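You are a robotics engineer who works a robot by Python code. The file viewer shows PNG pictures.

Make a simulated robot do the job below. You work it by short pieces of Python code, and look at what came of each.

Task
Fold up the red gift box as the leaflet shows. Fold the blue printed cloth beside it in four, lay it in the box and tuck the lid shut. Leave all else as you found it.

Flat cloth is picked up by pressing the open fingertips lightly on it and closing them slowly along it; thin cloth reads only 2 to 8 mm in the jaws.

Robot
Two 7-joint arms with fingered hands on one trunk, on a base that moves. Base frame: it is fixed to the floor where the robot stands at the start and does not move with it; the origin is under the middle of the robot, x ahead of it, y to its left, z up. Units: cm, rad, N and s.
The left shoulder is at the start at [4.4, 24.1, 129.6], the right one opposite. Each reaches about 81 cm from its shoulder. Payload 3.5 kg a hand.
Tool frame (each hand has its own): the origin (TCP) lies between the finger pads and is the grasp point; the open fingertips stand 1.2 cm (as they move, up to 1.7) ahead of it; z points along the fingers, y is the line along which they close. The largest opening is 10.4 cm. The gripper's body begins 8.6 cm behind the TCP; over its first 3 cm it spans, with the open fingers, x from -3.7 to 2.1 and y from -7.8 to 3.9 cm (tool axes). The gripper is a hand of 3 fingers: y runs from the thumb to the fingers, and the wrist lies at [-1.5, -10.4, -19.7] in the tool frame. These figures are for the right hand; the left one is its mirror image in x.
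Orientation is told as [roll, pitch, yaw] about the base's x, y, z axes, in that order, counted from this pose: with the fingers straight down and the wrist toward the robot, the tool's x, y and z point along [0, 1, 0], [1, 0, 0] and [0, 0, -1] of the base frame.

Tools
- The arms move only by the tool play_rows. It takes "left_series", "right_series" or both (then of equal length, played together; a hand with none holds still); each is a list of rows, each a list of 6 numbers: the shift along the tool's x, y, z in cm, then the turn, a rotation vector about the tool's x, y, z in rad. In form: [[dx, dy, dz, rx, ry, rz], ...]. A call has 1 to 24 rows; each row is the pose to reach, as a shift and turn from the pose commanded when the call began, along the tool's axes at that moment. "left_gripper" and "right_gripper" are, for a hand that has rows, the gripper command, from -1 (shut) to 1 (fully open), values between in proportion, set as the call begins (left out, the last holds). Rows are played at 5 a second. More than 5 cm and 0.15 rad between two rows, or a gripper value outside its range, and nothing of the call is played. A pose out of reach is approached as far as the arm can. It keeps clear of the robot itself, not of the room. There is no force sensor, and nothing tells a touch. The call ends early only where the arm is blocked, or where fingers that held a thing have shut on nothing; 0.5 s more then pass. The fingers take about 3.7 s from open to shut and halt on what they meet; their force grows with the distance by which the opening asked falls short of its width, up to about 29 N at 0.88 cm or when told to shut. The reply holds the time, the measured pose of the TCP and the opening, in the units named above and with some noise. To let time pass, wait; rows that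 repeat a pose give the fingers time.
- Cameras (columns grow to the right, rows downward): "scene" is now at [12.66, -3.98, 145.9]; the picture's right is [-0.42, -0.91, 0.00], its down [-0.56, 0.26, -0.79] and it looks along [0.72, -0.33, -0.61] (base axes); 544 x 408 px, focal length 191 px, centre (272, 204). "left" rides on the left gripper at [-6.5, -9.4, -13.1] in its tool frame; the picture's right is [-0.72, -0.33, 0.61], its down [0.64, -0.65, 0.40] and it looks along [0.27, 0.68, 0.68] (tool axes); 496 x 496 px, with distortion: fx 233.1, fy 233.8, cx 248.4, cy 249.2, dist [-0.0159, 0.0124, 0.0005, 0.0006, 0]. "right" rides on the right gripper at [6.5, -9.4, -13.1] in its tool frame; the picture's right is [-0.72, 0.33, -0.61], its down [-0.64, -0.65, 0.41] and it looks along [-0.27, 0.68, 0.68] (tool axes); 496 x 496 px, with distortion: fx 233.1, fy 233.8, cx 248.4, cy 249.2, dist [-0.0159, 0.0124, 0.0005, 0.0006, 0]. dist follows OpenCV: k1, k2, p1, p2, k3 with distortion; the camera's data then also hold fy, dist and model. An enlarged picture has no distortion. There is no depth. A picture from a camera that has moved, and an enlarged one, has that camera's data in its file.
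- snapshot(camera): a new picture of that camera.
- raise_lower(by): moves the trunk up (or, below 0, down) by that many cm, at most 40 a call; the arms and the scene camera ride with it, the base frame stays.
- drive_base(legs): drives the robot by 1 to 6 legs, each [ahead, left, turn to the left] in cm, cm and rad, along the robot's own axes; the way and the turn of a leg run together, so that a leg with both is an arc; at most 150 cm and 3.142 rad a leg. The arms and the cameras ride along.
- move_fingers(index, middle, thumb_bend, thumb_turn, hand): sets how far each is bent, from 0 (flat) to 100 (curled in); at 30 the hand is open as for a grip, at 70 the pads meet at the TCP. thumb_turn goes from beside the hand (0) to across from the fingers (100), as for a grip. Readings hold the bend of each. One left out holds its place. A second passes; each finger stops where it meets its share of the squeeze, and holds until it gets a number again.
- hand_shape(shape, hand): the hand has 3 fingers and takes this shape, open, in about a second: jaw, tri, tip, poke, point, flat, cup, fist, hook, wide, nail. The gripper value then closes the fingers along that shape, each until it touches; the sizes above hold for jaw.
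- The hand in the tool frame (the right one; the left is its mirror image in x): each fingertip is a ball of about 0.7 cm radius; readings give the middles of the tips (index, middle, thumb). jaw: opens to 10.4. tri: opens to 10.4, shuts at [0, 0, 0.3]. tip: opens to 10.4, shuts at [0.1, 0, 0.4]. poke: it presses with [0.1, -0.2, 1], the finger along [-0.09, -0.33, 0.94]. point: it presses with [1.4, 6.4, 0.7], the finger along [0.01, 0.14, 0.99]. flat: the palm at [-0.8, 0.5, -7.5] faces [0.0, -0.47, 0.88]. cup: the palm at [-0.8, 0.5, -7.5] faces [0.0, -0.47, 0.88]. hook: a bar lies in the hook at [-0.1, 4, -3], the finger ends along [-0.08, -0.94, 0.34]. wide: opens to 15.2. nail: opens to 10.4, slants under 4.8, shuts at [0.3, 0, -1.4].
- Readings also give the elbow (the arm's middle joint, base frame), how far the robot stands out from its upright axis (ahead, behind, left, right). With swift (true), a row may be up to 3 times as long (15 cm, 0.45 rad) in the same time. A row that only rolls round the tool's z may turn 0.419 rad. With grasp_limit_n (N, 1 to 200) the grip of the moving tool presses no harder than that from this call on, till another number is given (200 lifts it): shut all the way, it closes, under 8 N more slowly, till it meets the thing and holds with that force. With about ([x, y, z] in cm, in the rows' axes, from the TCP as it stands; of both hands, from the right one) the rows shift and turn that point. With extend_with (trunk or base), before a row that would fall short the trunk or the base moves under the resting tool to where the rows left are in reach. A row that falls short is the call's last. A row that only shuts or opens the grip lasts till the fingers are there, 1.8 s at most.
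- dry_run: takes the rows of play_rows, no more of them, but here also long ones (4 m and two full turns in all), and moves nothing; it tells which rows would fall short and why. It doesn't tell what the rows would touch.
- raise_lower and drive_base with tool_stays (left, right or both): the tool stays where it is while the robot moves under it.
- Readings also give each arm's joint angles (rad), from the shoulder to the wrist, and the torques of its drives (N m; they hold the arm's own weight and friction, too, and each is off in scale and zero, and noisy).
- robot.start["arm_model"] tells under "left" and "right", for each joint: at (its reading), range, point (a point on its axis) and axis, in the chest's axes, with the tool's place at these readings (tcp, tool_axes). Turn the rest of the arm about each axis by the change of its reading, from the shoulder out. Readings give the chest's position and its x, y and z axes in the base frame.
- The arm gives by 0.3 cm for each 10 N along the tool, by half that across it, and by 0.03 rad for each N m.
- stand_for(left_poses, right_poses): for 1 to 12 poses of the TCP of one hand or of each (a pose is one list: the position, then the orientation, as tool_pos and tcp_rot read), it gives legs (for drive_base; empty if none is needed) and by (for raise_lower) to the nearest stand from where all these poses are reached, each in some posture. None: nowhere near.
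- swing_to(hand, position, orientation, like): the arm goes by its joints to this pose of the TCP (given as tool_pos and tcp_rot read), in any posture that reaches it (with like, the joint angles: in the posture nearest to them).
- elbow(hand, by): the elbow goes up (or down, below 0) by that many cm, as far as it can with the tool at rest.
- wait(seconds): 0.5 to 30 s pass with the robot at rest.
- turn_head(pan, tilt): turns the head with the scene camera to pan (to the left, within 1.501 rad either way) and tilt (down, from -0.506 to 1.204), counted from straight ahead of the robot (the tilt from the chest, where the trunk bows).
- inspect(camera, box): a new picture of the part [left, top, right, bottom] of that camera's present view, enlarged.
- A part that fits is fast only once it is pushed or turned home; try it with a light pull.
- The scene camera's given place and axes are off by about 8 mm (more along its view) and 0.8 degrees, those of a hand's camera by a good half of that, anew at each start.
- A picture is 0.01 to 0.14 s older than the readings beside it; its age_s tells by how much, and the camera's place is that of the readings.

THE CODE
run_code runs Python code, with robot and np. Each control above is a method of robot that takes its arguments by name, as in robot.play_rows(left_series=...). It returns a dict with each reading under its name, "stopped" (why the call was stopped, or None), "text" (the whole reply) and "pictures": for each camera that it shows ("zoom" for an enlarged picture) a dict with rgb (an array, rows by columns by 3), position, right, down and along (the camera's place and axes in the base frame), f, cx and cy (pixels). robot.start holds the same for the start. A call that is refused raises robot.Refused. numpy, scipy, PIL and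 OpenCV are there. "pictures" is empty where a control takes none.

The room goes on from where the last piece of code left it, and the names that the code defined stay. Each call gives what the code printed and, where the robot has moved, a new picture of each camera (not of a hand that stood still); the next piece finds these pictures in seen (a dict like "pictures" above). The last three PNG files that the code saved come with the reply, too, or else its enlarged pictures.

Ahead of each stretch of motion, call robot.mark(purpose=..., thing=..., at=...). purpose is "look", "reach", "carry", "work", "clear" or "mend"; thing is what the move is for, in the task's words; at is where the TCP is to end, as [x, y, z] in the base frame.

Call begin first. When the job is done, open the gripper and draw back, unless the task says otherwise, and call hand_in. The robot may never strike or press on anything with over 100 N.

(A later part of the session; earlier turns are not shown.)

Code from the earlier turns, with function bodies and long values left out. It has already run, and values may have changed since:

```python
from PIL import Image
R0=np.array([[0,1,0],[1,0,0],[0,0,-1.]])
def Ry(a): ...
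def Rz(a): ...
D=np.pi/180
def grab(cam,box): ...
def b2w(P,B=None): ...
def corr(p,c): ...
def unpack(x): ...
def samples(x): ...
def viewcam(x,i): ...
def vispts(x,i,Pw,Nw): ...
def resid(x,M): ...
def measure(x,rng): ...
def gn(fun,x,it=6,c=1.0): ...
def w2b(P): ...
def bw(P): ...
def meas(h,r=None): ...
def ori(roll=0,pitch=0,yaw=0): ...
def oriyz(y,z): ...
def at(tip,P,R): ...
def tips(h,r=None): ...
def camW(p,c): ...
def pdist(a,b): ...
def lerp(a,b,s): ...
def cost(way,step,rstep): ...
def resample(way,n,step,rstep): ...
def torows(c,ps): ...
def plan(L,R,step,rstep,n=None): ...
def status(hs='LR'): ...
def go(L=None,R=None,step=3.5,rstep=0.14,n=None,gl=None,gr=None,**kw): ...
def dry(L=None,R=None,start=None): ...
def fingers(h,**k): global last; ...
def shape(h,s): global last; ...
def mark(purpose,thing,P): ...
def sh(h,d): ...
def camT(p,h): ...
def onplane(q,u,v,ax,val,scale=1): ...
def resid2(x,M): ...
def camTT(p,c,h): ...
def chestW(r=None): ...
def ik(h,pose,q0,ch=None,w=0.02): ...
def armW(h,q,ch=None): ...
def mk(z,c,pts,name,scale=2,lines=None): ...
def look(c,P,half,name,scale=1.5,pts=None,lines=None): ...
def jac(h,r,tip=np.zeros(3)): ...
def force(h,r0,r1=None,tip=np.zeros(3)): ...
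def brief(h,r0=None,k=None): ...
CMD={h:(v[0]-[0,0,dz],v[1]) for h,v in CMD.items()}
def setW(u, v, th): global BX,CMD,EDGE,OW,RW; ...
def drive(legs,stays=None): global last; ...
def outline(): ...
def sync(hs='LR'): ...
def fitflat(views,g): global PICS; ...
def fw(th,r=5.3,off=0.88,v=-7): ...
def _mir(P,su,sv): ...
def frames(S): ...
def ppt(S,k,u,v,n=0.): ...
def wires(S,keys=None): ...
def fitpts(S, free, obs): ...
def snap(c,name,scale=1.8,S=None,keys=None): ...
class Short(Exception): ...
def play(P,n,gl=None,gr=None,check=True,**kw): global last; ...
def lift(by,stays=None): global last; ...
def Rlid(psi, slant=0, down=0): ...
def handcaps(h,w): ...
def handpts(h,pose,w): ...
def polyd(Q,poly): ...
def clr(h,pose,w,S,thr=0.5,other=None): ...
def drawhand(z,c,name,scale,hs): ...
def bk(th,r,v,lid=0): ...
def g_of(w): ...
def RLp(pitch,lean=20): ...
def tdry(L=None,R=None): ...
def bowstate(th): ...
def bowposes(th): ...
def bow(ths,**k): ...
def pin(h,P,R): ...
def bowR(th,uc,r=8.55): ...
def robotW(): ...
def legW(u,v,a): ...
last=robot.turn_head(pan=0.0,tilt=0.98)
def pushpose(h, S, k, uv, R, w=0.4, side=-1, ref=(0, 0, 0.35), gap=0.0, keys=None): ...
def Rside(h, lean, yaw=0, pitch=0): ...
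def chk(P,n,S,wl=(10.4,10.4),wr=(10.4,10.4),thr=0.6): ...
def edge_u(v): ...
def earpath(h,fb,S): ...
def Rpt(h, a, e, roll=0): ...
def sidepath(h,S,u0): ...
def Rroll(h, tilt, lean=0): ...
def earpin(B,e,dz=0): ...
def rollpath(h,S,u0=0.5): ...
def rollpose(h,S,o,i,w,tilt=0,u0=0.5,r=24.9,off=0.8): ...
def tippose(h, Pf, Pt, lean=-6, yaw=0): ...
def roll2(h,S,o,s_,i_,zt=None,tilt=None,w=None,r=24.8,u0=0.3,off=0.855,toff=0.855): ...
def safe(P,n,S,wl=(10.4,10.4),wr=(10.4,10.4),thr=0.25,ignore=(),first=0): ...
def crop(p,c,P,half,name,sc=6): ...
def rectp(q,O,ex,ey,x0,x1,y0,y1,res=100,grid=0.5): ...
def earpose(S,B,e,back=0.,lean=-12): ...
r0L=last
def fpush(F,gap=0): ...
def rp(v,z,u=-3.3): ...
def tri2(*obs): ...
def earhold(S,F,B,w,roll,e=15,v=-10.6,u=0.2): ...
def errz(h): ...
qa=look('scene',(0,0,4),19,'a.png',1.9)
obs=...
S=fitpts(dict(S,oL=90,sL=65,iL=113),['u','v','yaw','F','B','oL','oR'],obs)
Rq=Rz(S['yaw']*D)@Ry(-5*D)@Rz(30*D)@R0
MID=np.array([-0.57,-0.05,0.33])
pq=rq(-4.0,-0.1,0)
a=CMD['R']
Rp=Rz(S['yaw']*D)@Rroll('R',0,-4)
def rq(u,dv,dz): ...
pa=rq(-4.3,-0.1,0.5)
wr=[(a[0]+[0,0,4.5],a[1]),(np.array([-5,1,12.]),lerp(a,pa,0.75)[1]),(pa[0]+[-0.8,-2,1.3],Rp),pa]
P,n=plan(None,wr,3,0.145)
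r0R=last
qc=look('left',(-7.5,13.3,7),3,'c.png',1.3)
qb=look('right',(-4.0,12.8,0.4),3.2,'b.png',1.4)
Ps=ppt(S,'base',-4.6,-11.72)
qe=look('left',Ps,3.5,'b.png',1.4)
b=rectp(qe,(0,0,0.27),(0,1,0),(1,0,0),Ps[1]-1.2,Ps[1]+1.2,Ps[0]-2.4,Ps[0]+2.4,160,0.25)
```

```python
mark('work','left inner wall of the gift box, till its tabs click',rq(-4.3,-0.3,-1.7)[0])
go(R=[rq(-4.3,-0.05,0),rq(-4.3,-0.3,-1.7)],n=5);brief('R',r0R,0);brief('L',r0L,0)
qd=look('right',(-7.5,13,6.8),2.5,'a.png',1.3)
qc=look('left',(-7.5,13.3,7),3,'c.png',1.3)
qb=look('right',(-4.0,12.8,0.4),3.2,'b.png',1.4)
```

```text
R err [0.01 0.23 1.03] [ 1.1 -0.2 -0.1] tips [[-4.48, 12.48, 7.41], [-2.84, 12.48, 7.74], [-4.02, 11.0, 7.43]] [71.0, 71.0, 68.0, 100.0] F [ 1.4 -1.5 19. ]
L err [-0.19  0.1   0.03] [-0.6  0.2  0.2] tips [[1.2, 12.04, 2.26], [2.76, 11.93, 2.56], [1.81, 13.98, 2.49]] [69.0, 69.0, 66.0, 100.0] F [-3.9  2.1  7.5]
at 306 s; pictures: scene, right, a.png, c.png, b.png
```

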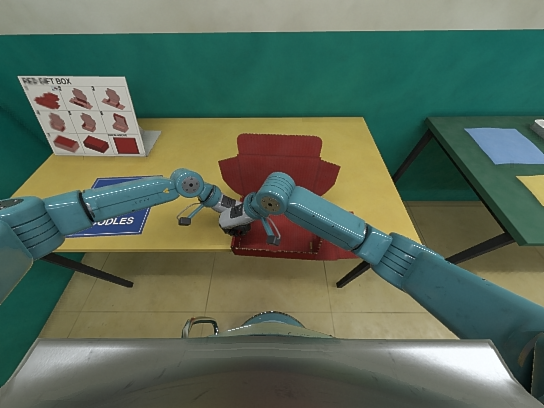

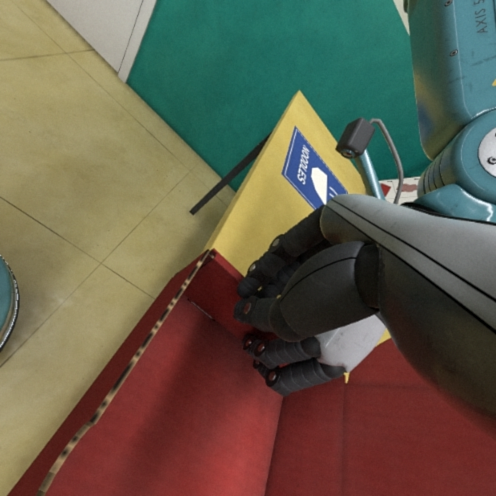

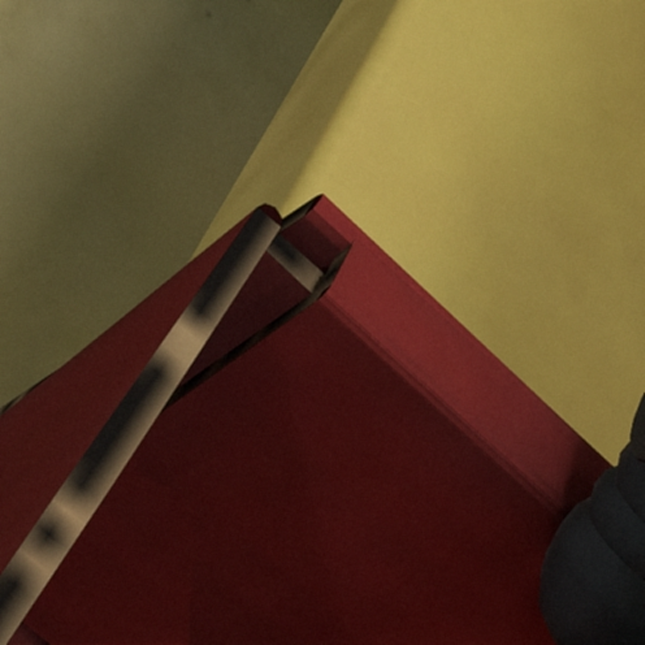

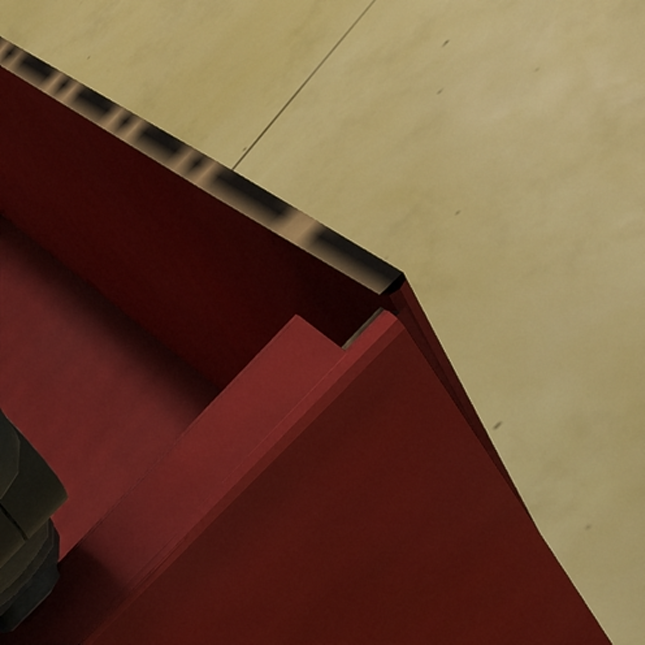

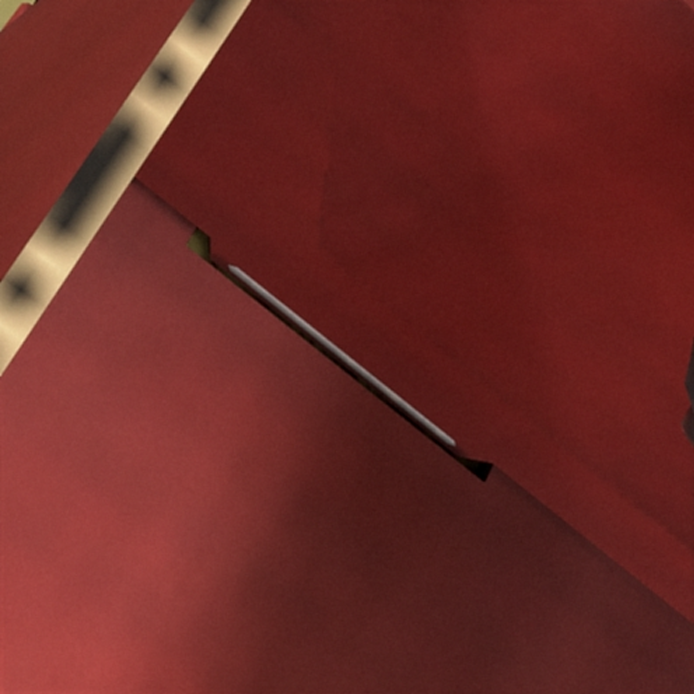

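```python
go(R=[rq(-4.3,0.0,-2.4)],n=3);brief('R',r0R,0);brief('L',r0L,0)
qd=look('right',(-7.5,13,6.8),2.5,'a.png',1.3)
qc=look('left',(-7.5,13.3,7),3,'c.png',1.3)
qb=look('right',(-4.0,12.8,0.4),3.2,'b.png',1.4)
```

```text
R err [-0.03  0.33  1.02] [ 1.6 -0.6  0. ] tips [[-4.49, 14.07, 6.44], [-2.68, 13.63, 6.45], [-4.06, 11.4, 6.71]] [61.0, 63.0, 68.0, 100.0] F [ 0.7 -0.8 18.8]
L err [-0.19  0.46 -0.03] [-0.5  0.2  0.2] tips [[1.32, 12.77, 2.25], [2.81, 12.56, 2.55], [1.72, 14.71, 2.38]] [70.0, 71.0, 66.0, 100.0] F [-4.3  8.8  7.6]
at 307 s; pictures: scene, right, left, a.png, c.png, b.png
```

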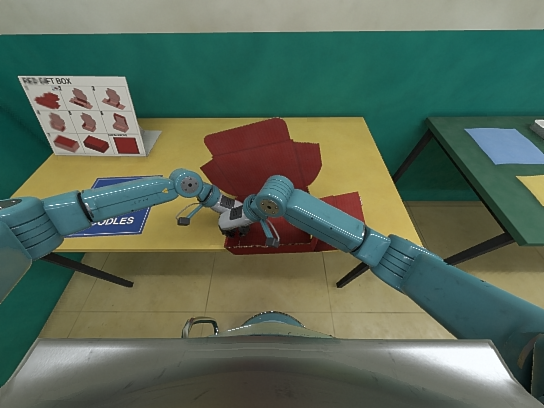

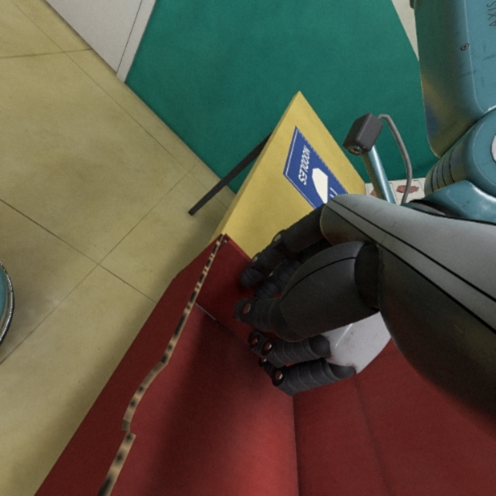

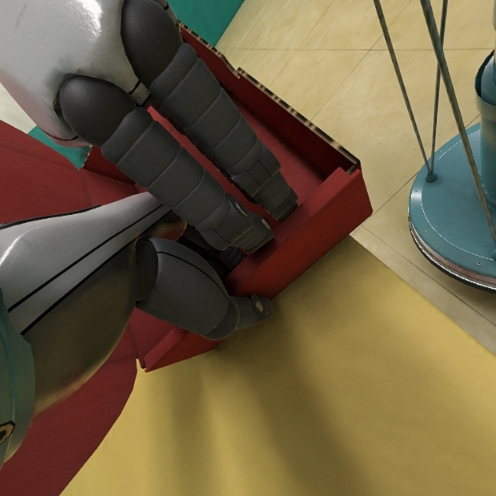

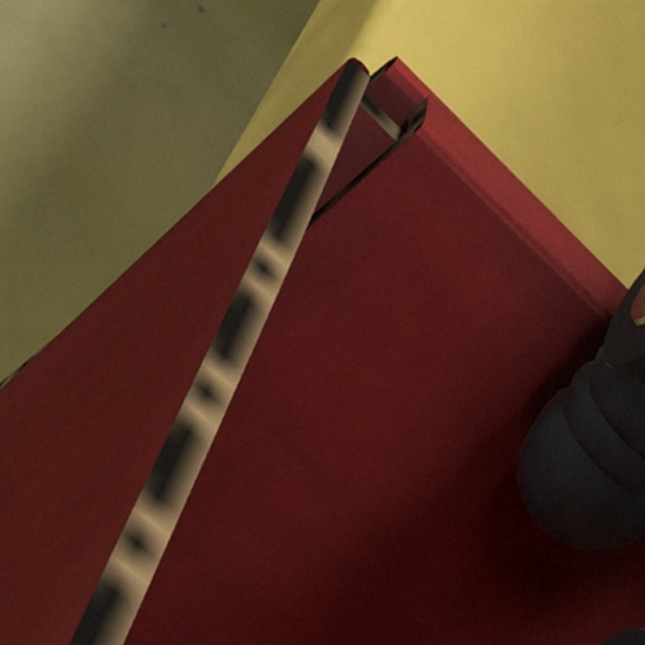

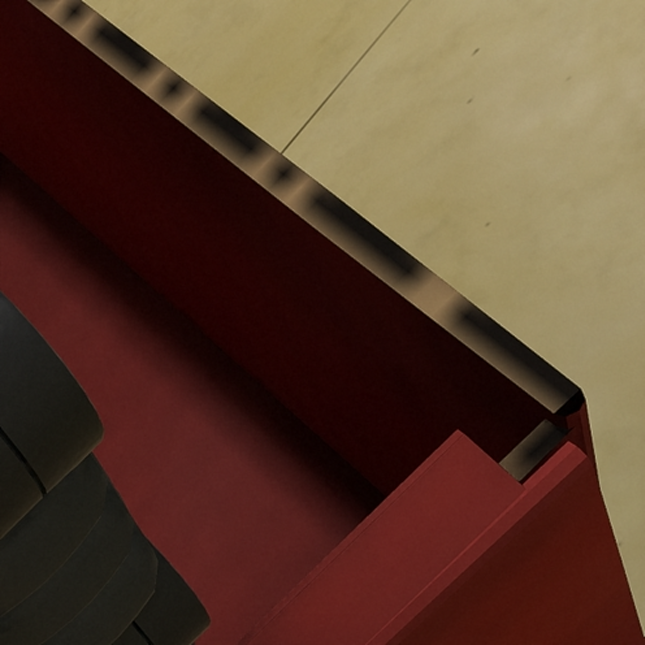

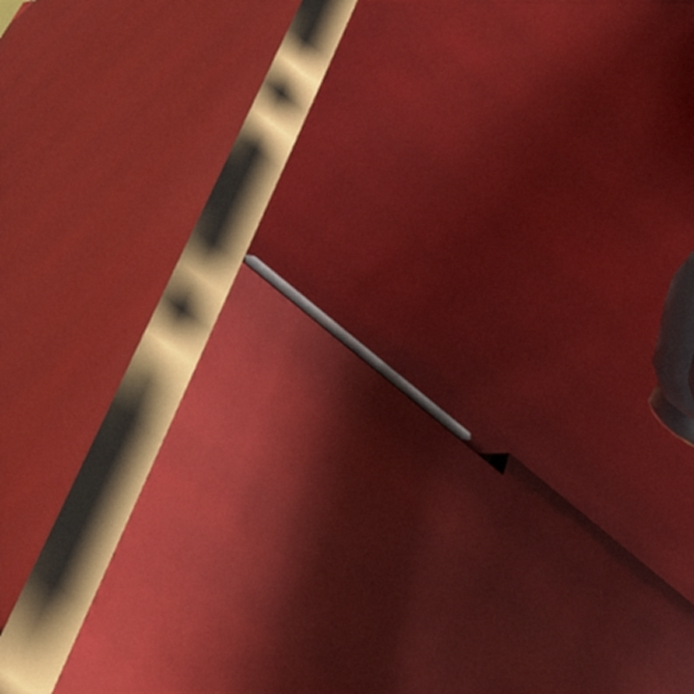

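```python
Rp2=Rz(S['yaw']*D)@Rroll('R',-26,-4)
THB=np.array([0.03,-1.03,0.3])
def rt(u,dv,dz): return at(THB,ppt(S,'iL',u,19.88)+[0,dv,0.855+dz],Rp2)
print(clr('R',rt(-4.3,-0.1,0),0.5,S,1.0,('L',meas('L'),1.0)))
mark('mend','gift box, to let it back down flat',rq(-4.5,-0.3,1.2)[0])
go(R=[rq(-4.3,-0.2,-1.2),rq(-4.4,-0.5,0),rq(-4.5,-0.3,1.2)],n=7);brief('R',r0R,0);brief('L',r0L,0)
qd=look('right',(-7.5,13,6.8),2.5,'a.png',1.3)
qc=look('left',(-7.5,13.3,7),3,'c.png',1.3)
qb=look('right',(-4.0,12.8,0.4),3.2,'b.png',1.4)
```

```text
{'eFL:i3': 0.6, 'eFL:m3': 0.8, 'eFL:t3': 1.0, 'oL:i3': 0.1, 'oL:m3': 0.1, 'oL:t3': 0.6, 'sL:i3': 0.1, 'sL:m3': 0.1, 'sL:t3': 0.0, 'iL:i3': 0.8, 'iL:m3': 0.8, 'iL:t3': 0.0, 'hand:p2': 0.3}
R err [ 0.02 -0.01 -0.06] [ 0.1  0.3 -0.2] tips [[-4.63, 12.63, 9.1], [-2.97, 12.54, 9.24], [-4.21, 10.76, 9.25]] [68.0, 69.0, 68.0, 100.0] F [ 0.1  0.  -0.1]
L err [-0.12  0.12 -0.04] [-0.6  0.2  0. ] tips [[1.32, 12.24, 2.19], [2.98, 11.99, 2.43], [1.74, 14.12, 2.48]] [69.0, 68.0, 66.0, 100.0] F [-3.7  1.8  6. ]
at 310 s; pictures: scene, right, left, a.png, c.png, b.png
```

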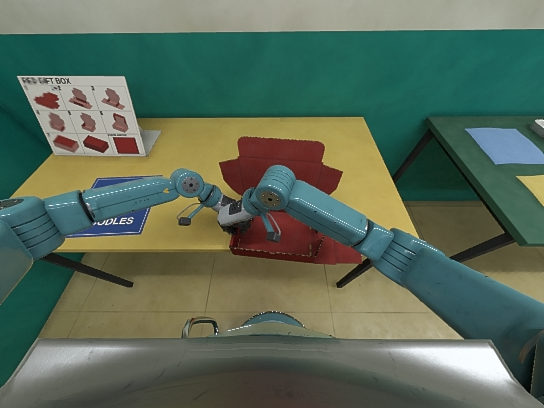

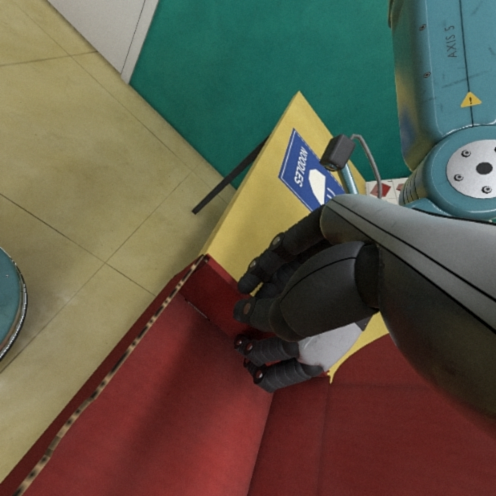

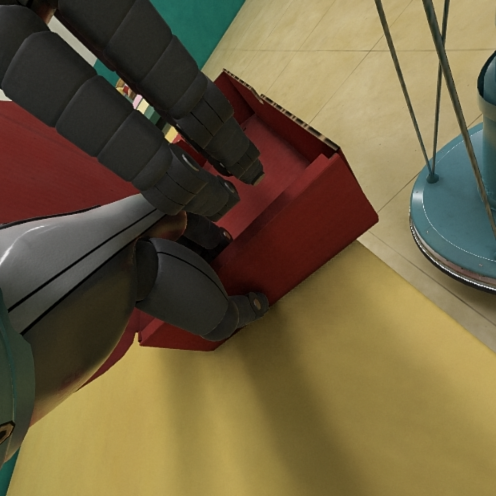

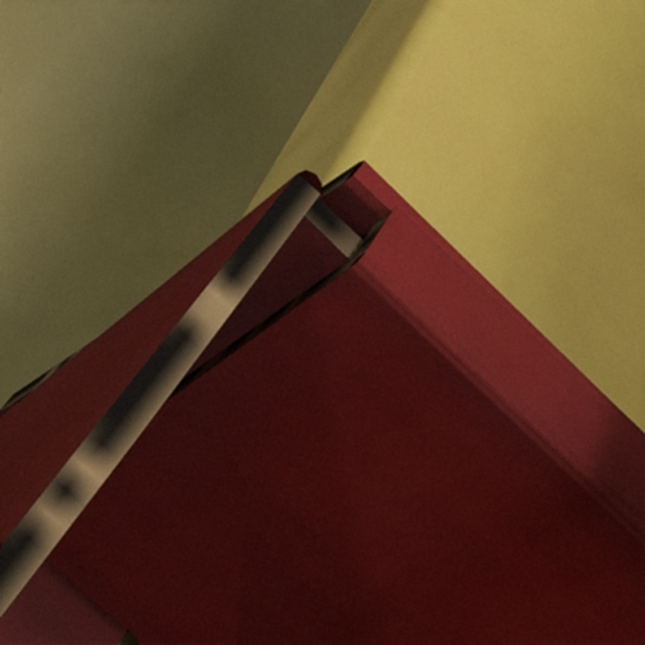

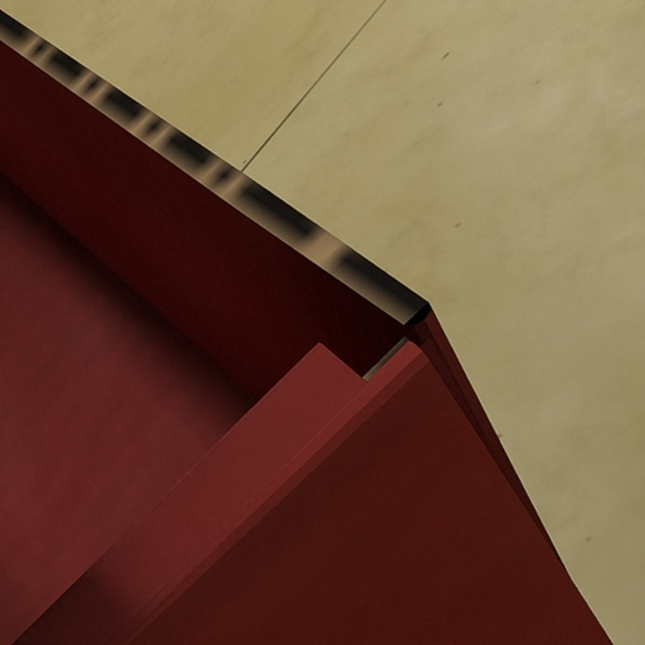

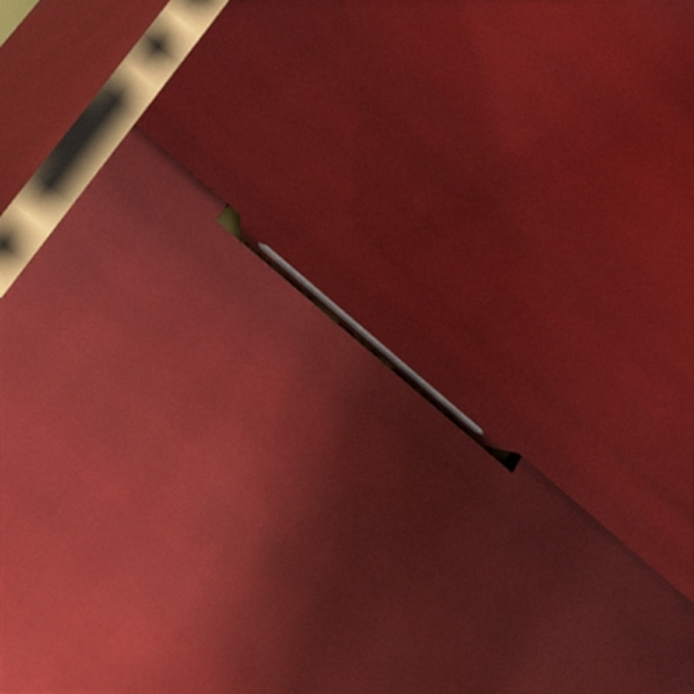

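```python
b=rectp(qb,(0,0,0.27),(0,1,0),(1,0,0),12.2,14,-6.0,-1.3,180,0.25)
Image.fromarray(b).save('a.png')
print(tri2((qd,1.3,(355,262)),(qc,1.3,(321,344))),tri2((qd,1.3,(363,163)),(qc,1.3,(417,343))),tri2((qd,1.3,(308,174)),(qc,1.3,(427,304))))
a=rectp(qd,(-7.35,0,0),(0,1,0),(0,0,1),12,15,5,8.5,180)
Image.fromarray(a).save('b.png')
qa=look('scene',(0,0,4),19,'c.png',1.9)
```

```text
(array([-7.49, 13.48,  7.  ]), [0.13, 0.13]) (array([-7.84, 14.28,  6.97]), [0.13, 0.13]) (array([-8.15, 13.94,  6.87]), [0.11, 0.11])
at 310 s; pictures: a.png, b.png, c.png
```

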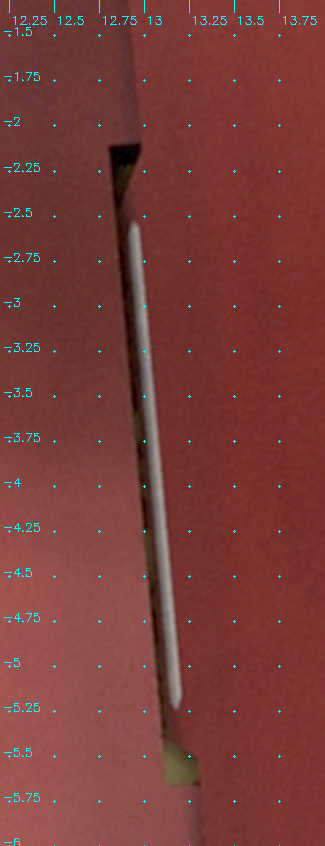

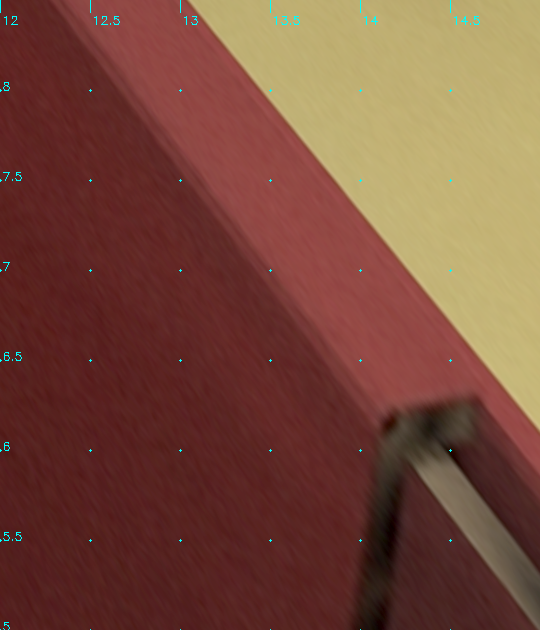

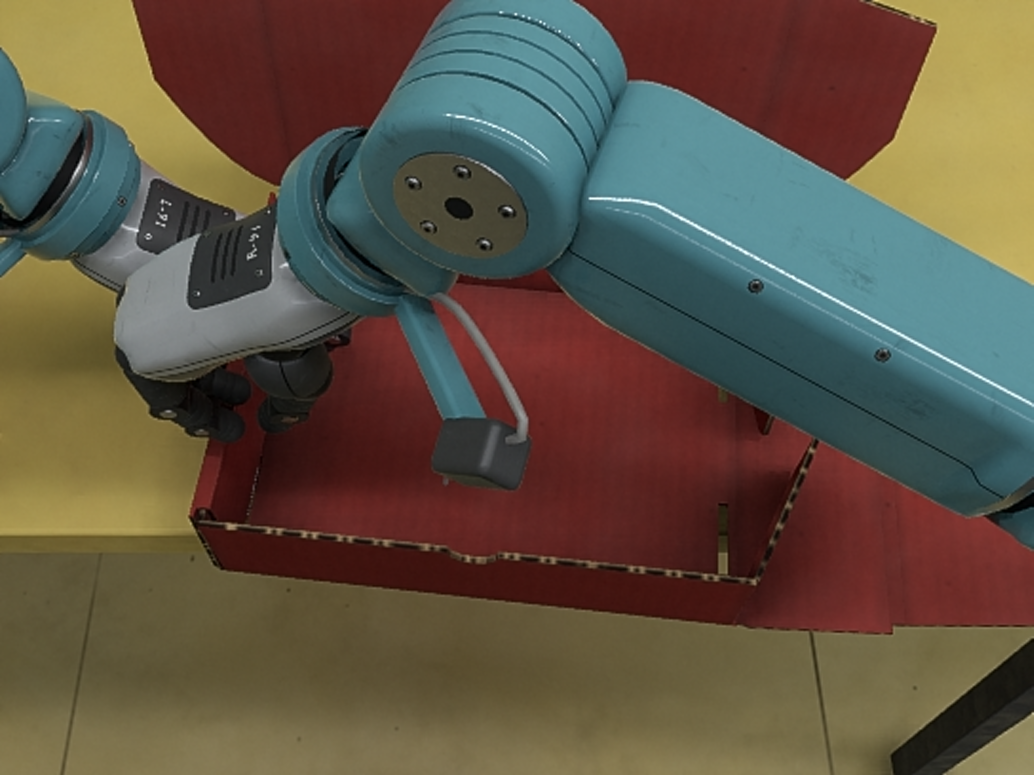

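```python
obs=[(qa,1.9,(749,628),'oR',-8.82,-12.32),(qa,1.9,(220,568),'oL',-8.82,12.32),(qa,1.9,(723,504),'base',-2.8,-11.72),(qa,1.9,(757,582),'F',-15.5,-12.1),(qa,1.9,(200,523),'F',-15.5,12.1),(qa,1.9,(191,518),'oL',-8.82,19.08),(qa,1.9,(891,633),'oR',-8.82,-19.08),
(qb,1.4,(219,219),'base',-6.35,11.5),(qb,1.4,(513,472),'base',-2.8,11.5),(qd,1.3,(361,166),'oL',-8.82,19.08),(qc,1.3,(415,343),'oL',-8.82,19.08)]
S=fitpts(dict(S,sL=88,iL=90),['u','v','yaw','F','oL','oR'],obs)
print(ppt(S,'iL',-4.8,19.88))
Rp2=Rz(S['yaw']*D)@Rroll('R',-25,-9)
pr=rt(-4.9,0.05,0);print(pr[0]+Rp2@THB,clr('R',pr,0.45,S,0.8,('L',meas('L'),1.0)),clr('R',rt(-4.9,0.05,1.5),0.45,S,0.8,('L',meas('L'),1.0)))
P,n=plan(None,[rt(-4.9,0.05,1.5),rt(-4.9,0.05,0.4)],2,0.12);safe(P,n,S,(1,1),(0.4,0.4),0.1)
mark('work','left inner wall of the gift box, till its tabs click',rt(-4.9,0,-1.8)[0])
play(P,n);r0R=last;brief('R')
go(R=[rt(-4.9,0.0,-1.0)],n=3);brief('R',r0R,2);brief('L',r0L,0)
qd=look('right',(-6.5,13.3,6.8),3.5,'a.png',1.3)
qc=look('left',(-7.5,13.3,7),3,'c.png',1.3)
qb=look('right',(-4.0,12.8,0.4),3.2,'b.png',1.4)
```

```text
{'u': -0.2, 'v': 1.1, 'yaw': -5.3, 'F': 87.1, 'oL': 89.3, 'oR': 12.3} res [-0.48 -0.06  0.09  0.13  0.16  0.    0.2   0.01 -0.07 -0.03  0.09 -0.04
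  0.03  0.    0.07  0.1   0.04  0.07  0.03  0.07  0.23 -0.06]
[-3.943 13.133  6.932]
[-4.043 13.192  7.787] {'eFL:i3': 0.6, 'eFL:m3': 0.6, 'eFL:t3': 0.3, 'oL:i3': 0.1, 'oL:m3': 0.1, 'oL:t3': 0.3, 'sL:i3': 0.1, 'sL:m3': 0.1, 'sL:t3': 0.0, 'iL:t3': 0.0} {'hand:p2': 0.6}
R err [ 0.    0.02 -0.03] [0.  0.3 0. ] tips [[-4.3, 14.93, 7.15], [-2.66, 14.79, 7.44], [-4.07, 13.29, 8.12]] [68.0, 69.0, 68.0, 100.0] 
R err [-0.06  0.24  0.64] [-0.   0.1  0.2] tips [[-4.35, 15.09, 6.42], [-2.71, 14.97, 6.72], [-4.04, 13.0, 7.57]] [68.0, 69.0, 67.0, 100.0] F [-2.4 -0.7 15.2]
L err [-0.12  0.11 -0.03] [-0.6  0.1  0.2] tips [[1.32, 12.23, 2.2], [2.98, 11.99, 2.44], [1.92, 14.12, 2.44]] [69.0, 69.0, 66.0, 100.0] F [-2.2  1.   4.2]
at 312 s; pictures: scene, right, a.png, c.png, b.png
```

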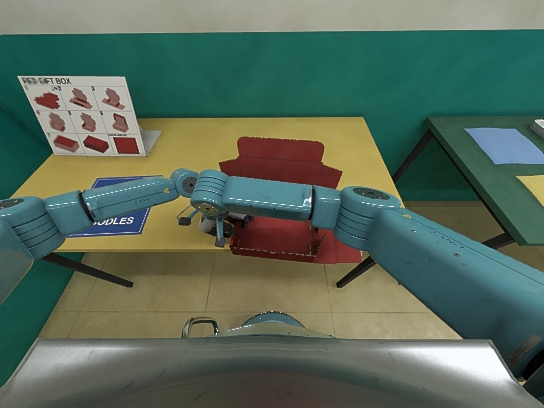

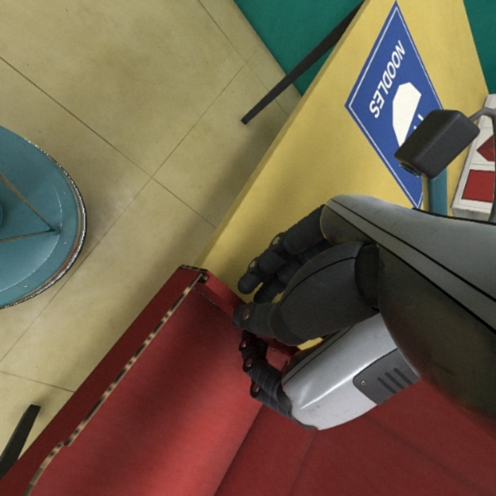

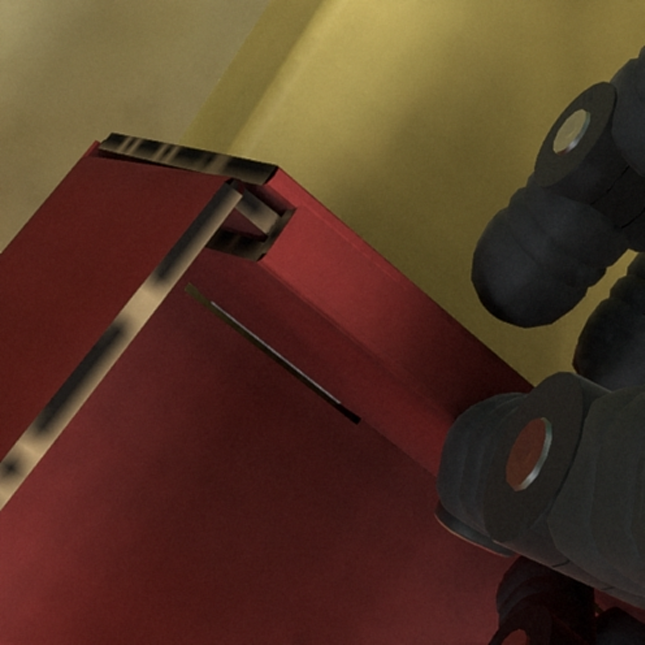

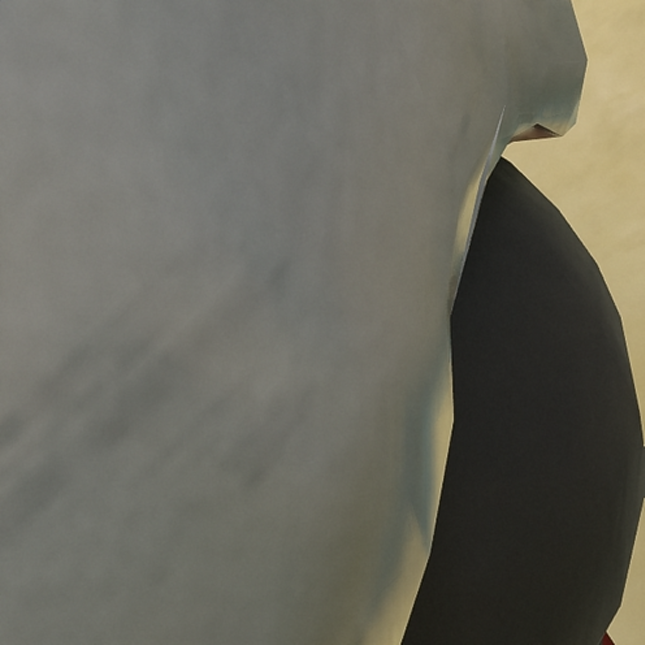

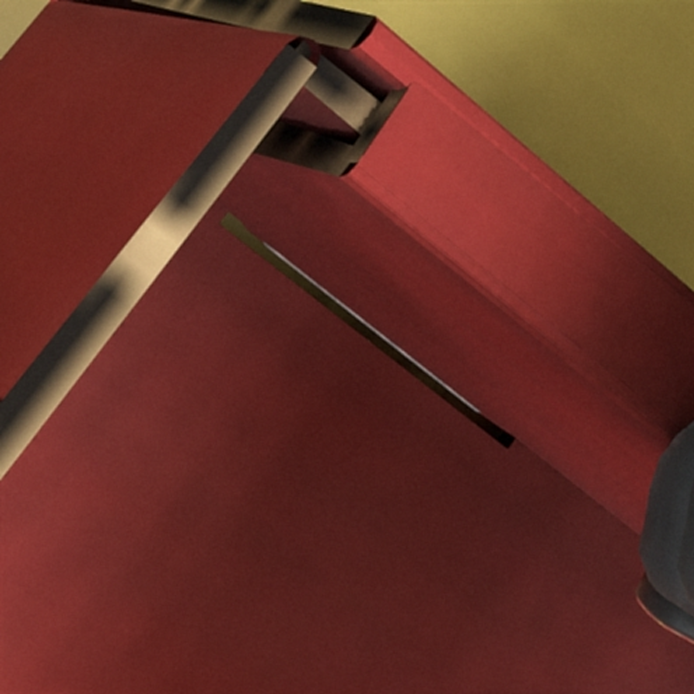

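```python
go(R=[rt(-4.9,-0.05,-1.9)],n=3);brief('R',r0R,2);brief('L',r0L,0)
qd=look('right',(-6.5,13.3,6.8),3.5,'a.png',1.3)
qb=look('right',(-4.0,12.8,0.4),3.2,'b.png',1.4)
```

```text
R err [0.05 0.05 0.25] [0.2 0.2 0.2] tips [[-4.22, 15.05, 5.09], [-2.6, 14.79, 5.34], [-4.0, 12.81, 6.17]] [68.0, 68.0, 68.0, 100.0] F [-1.3 -1.4  7.5]
L err [-0.14  0.17  0.01] [-0.6  0.2  0. ] tips [[1.3, 12.37, 2.29], [2.96, 12.16, 2.52], [1.84, 14.26, 2.39]] [70.0, 70.0, 66.0, 100.0] F [-3.8  2.9  6.9]
at 313 s; pictures: scene, right, a.png, b.png
```

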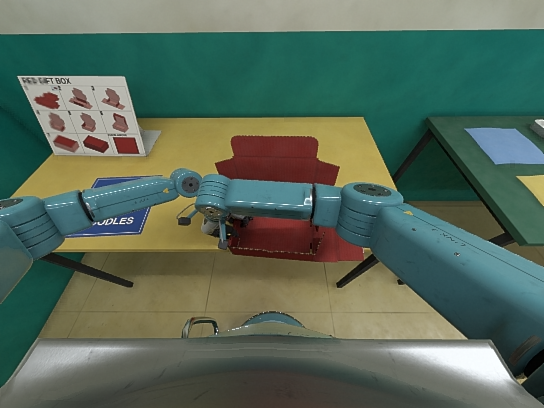

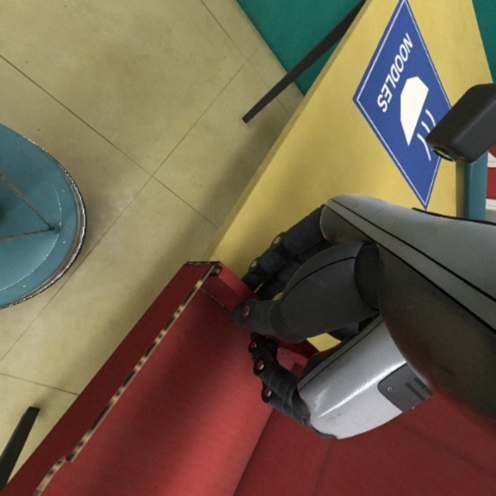

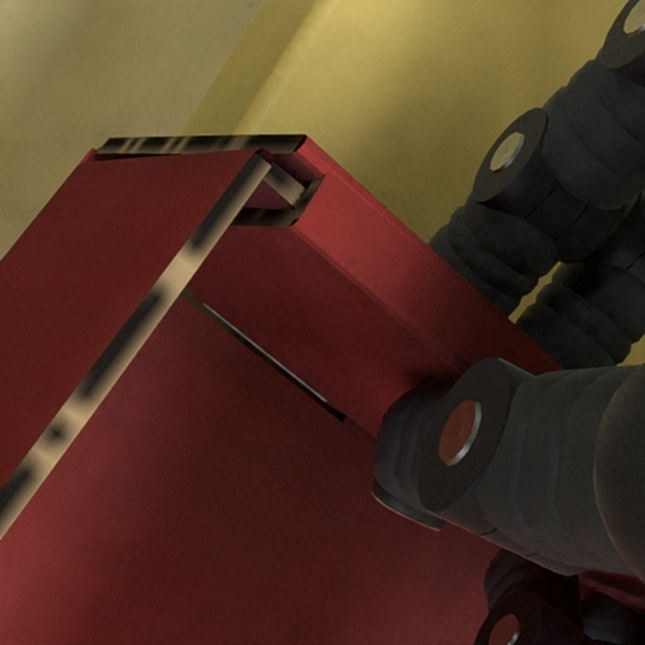

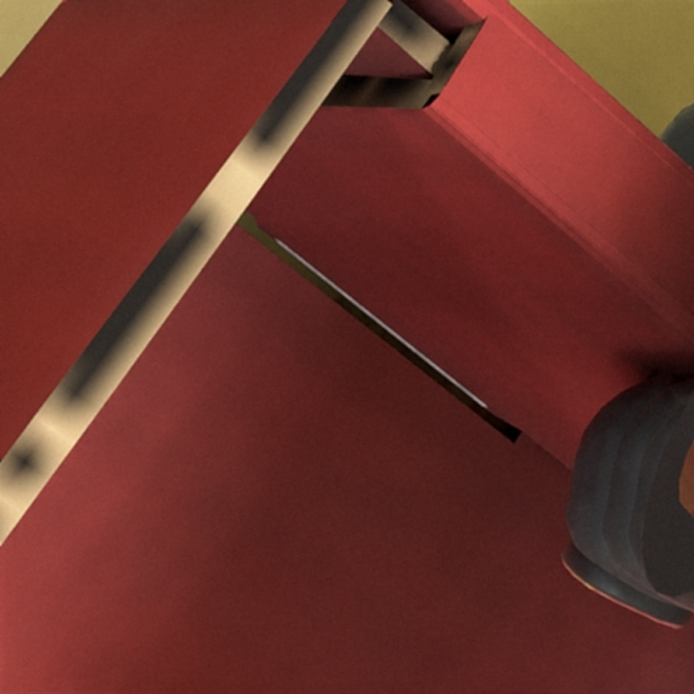

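```python
mark('work','left wall of the gift box, to test that it holds',CMD['R'][0])
go(L=[sh('L',(0,0.1,0))],R=[sh('R',(0,0.0,0.2))],n=5,gl=g_of(2.6),gr=g_of(2.2));brief('R',r0R,2);brief('L',r0L,0)
qd=look('right',(-6.5,13.3,6.8),3.5,'a.png',1.3)
qb=look('right',(-4.0,12.8,0.4),3.2,'b.png',1.4)
```

```text
R err [ 0.06  0.06 -0.1 ] [0.  0.3 0.2] tips [[-4.04, 15.67, 4.76], [-2.43, 15.51, 4.84], [-4.06, 12.4, 6.37]] [61.0, 61.0, 61.0, 100.0] F [-0.7 -0.2  0.7]
L err [-0.1   0.25 -0.29] [-0.5  0.2  0.2] tips [[1.19, 11.41, 1.8], [2.96, 11.34, 1.93], [2.02, 15.58, 2.0]] [60.0, 60.0, 60.0, 100.0] F [-2.7  2.2  0.9]
at 315 s; pictures: scene, right, left, a.png, b.png
```

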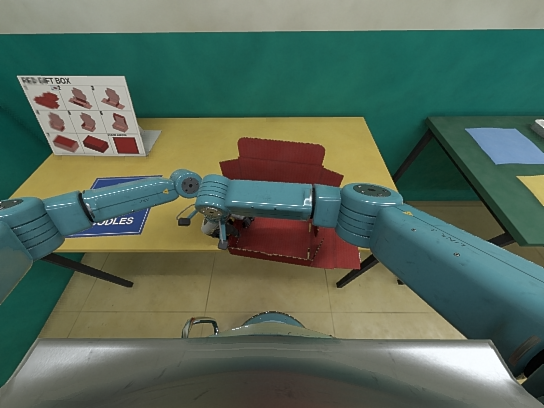

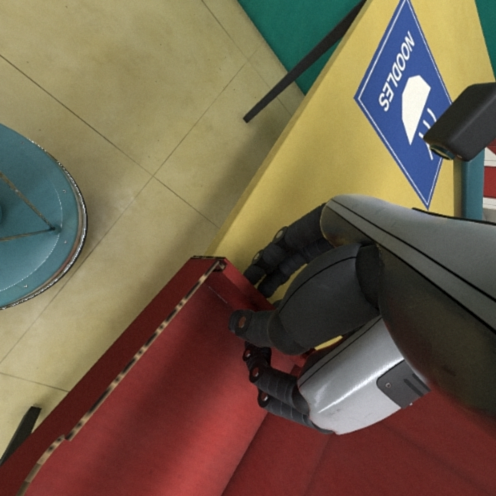

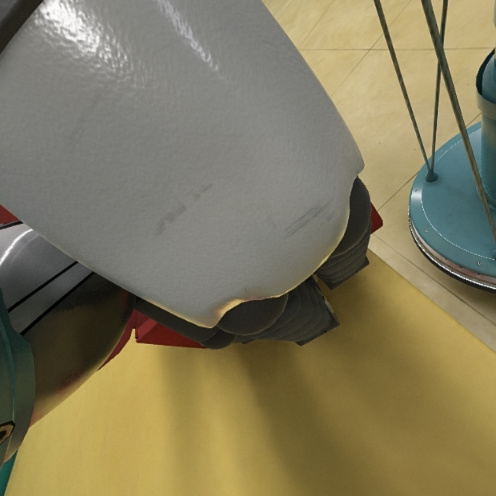

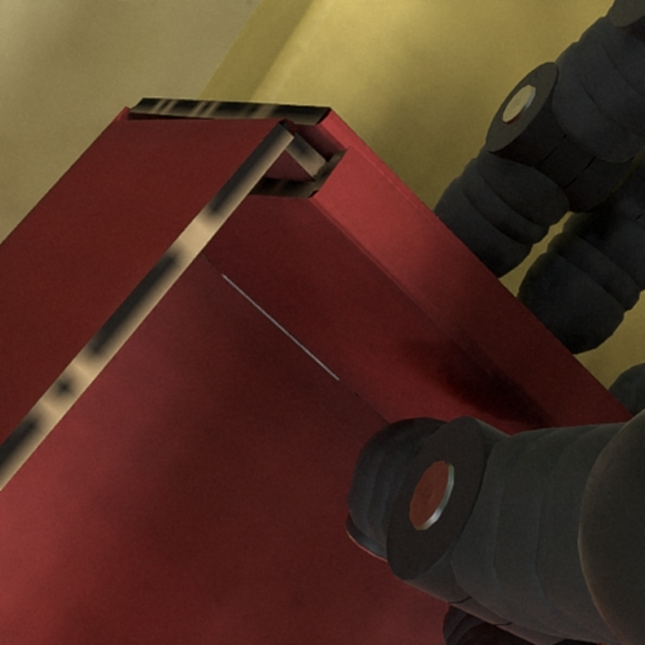

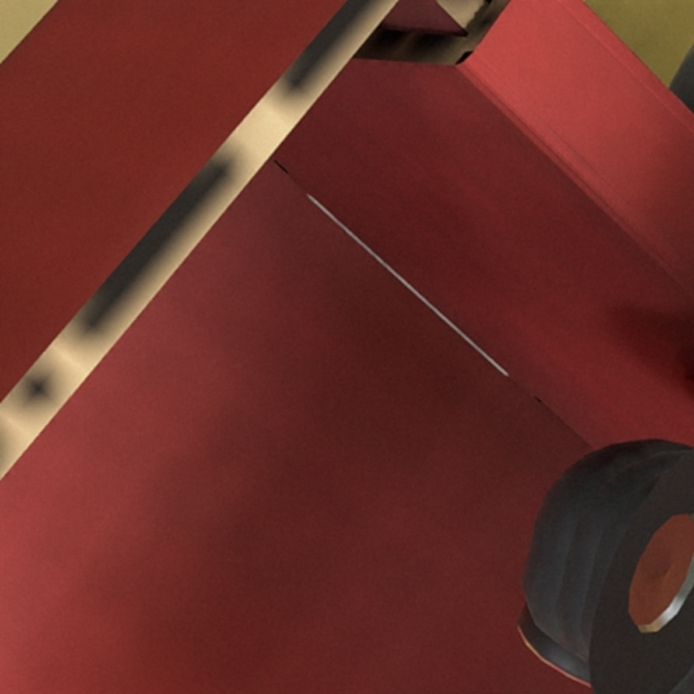

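```python
S.update(yaw=-8,u=-0.4,v=1.3)
a=CMD['R'];hov=(np.array([-16,-17,3.]),Rz(-6*D)@Rpt('R',32,3))
wr=[(a[0]+[-0.5,0.6,4.6],a[1]),(np.array([-8,6,13.5]),lerp(a,hov,0.2)[1]),(np.array([-14,-10,12.]),lerp(a,hov,0.7)[1]),hov]
P,n=plan(None,wr,4,0.145);print(n)
safe(P,n,S,(2.6,2.6),(2.2,0.4),0.3,first=2)
mark('reach','right side wall of the gift box',hov[0])
play({'R':P['R'][:3]},3);play({'R':P['R'][3:]},n-3,gr=g_of(0.4));brief('R');brief('L',r0L,0)
qa=look('scene',(-1,-4,3),22,'a.png',1.9)
qc=look('left',(-3,13,5),9,'c.png',1.4)
qb=look('right',(-3,-13,3),12,'b.png',1.4)
```

```text
23
Traceback (most recent call last):
  File "code166", line 7, in <module>
    play({'R':P['R'][:3]},3);play({'R':P['R'][3:]},n-3,gr=g_of(0.4));brief('R');brief('L',r0L,0)
                             ~~~~^^^^^^^^^^^^^^^^^^^^^^^^^^^^^^^^^^^
Short: 20 rows: right hand would fall short: row 7, 8, 9, 10, 11, 12, 13, 14, 15, 16, 17, 18, 19, 20 (row 7: the arm would meet the robot's body; short by 1.2 cm and 0.105 rad; another posture of the arm reaches the last pose; with extend_with the robot looks for a place from which the rows are in reach)
right
at 316 s; pictures: scene, right
```

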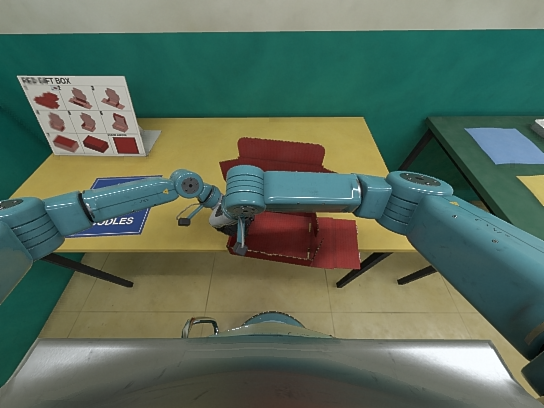

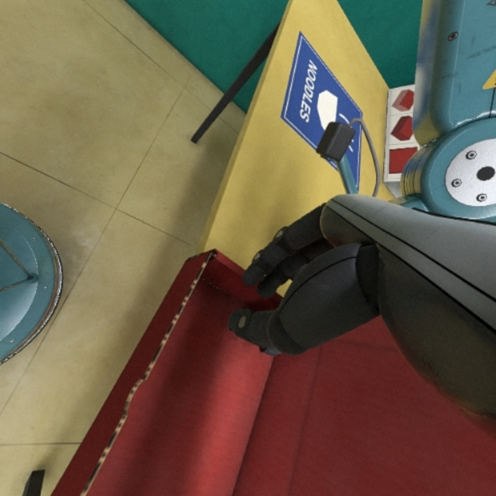

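```python
qb=look('right',(-3,13,3),9,'b.png',1.4)
qc=look('left',(-3,5,3),14,'c.png',1.4)
qa=look('scene',(-1,-4,3),22,'a.png',1.9)
a=CMD['R'];print(a[0])
for hv in [(np.array([-16,-17,3.]),Rz(-6*D)@Rpt('R',32,3)),(np.array([-14,-20,3.]),Rpt('R',38,3))]:
    wr=[(np.array([-6,-2,13.]),Rroll('R',15,-8)),(np.array([-10,-16,12.]),Rpt('R',70,40,20)),hv]
    P,n=plan(None,wr,4,0.145);print(n);idx=np.linspace(0,n-1,min(n,24)).round().astype(int);tdry(R=[P['R'][i] for i in idx])
```

```text
[-5.875 11.148 11.752]
27
right hand would fall short: row 18, 19 (row 18: joint 4 at its end (1 is at the shoulder); short by 0.9 cm and 0.14 rad; another posture of the arm reaches the last pose; with extend_with the robot looks for a place from which th
27
right hand would fall short: row 18, 19, 20 (row 18: joint 4 at its end (1 is at the shoulder); short by 0.6 cm and 0.087 rad; another posture of the arm reaches the last pose; with extend_with the robot looks for a place from whi
at 316 s; pictures: scene, b.png, c.png, a.png
```

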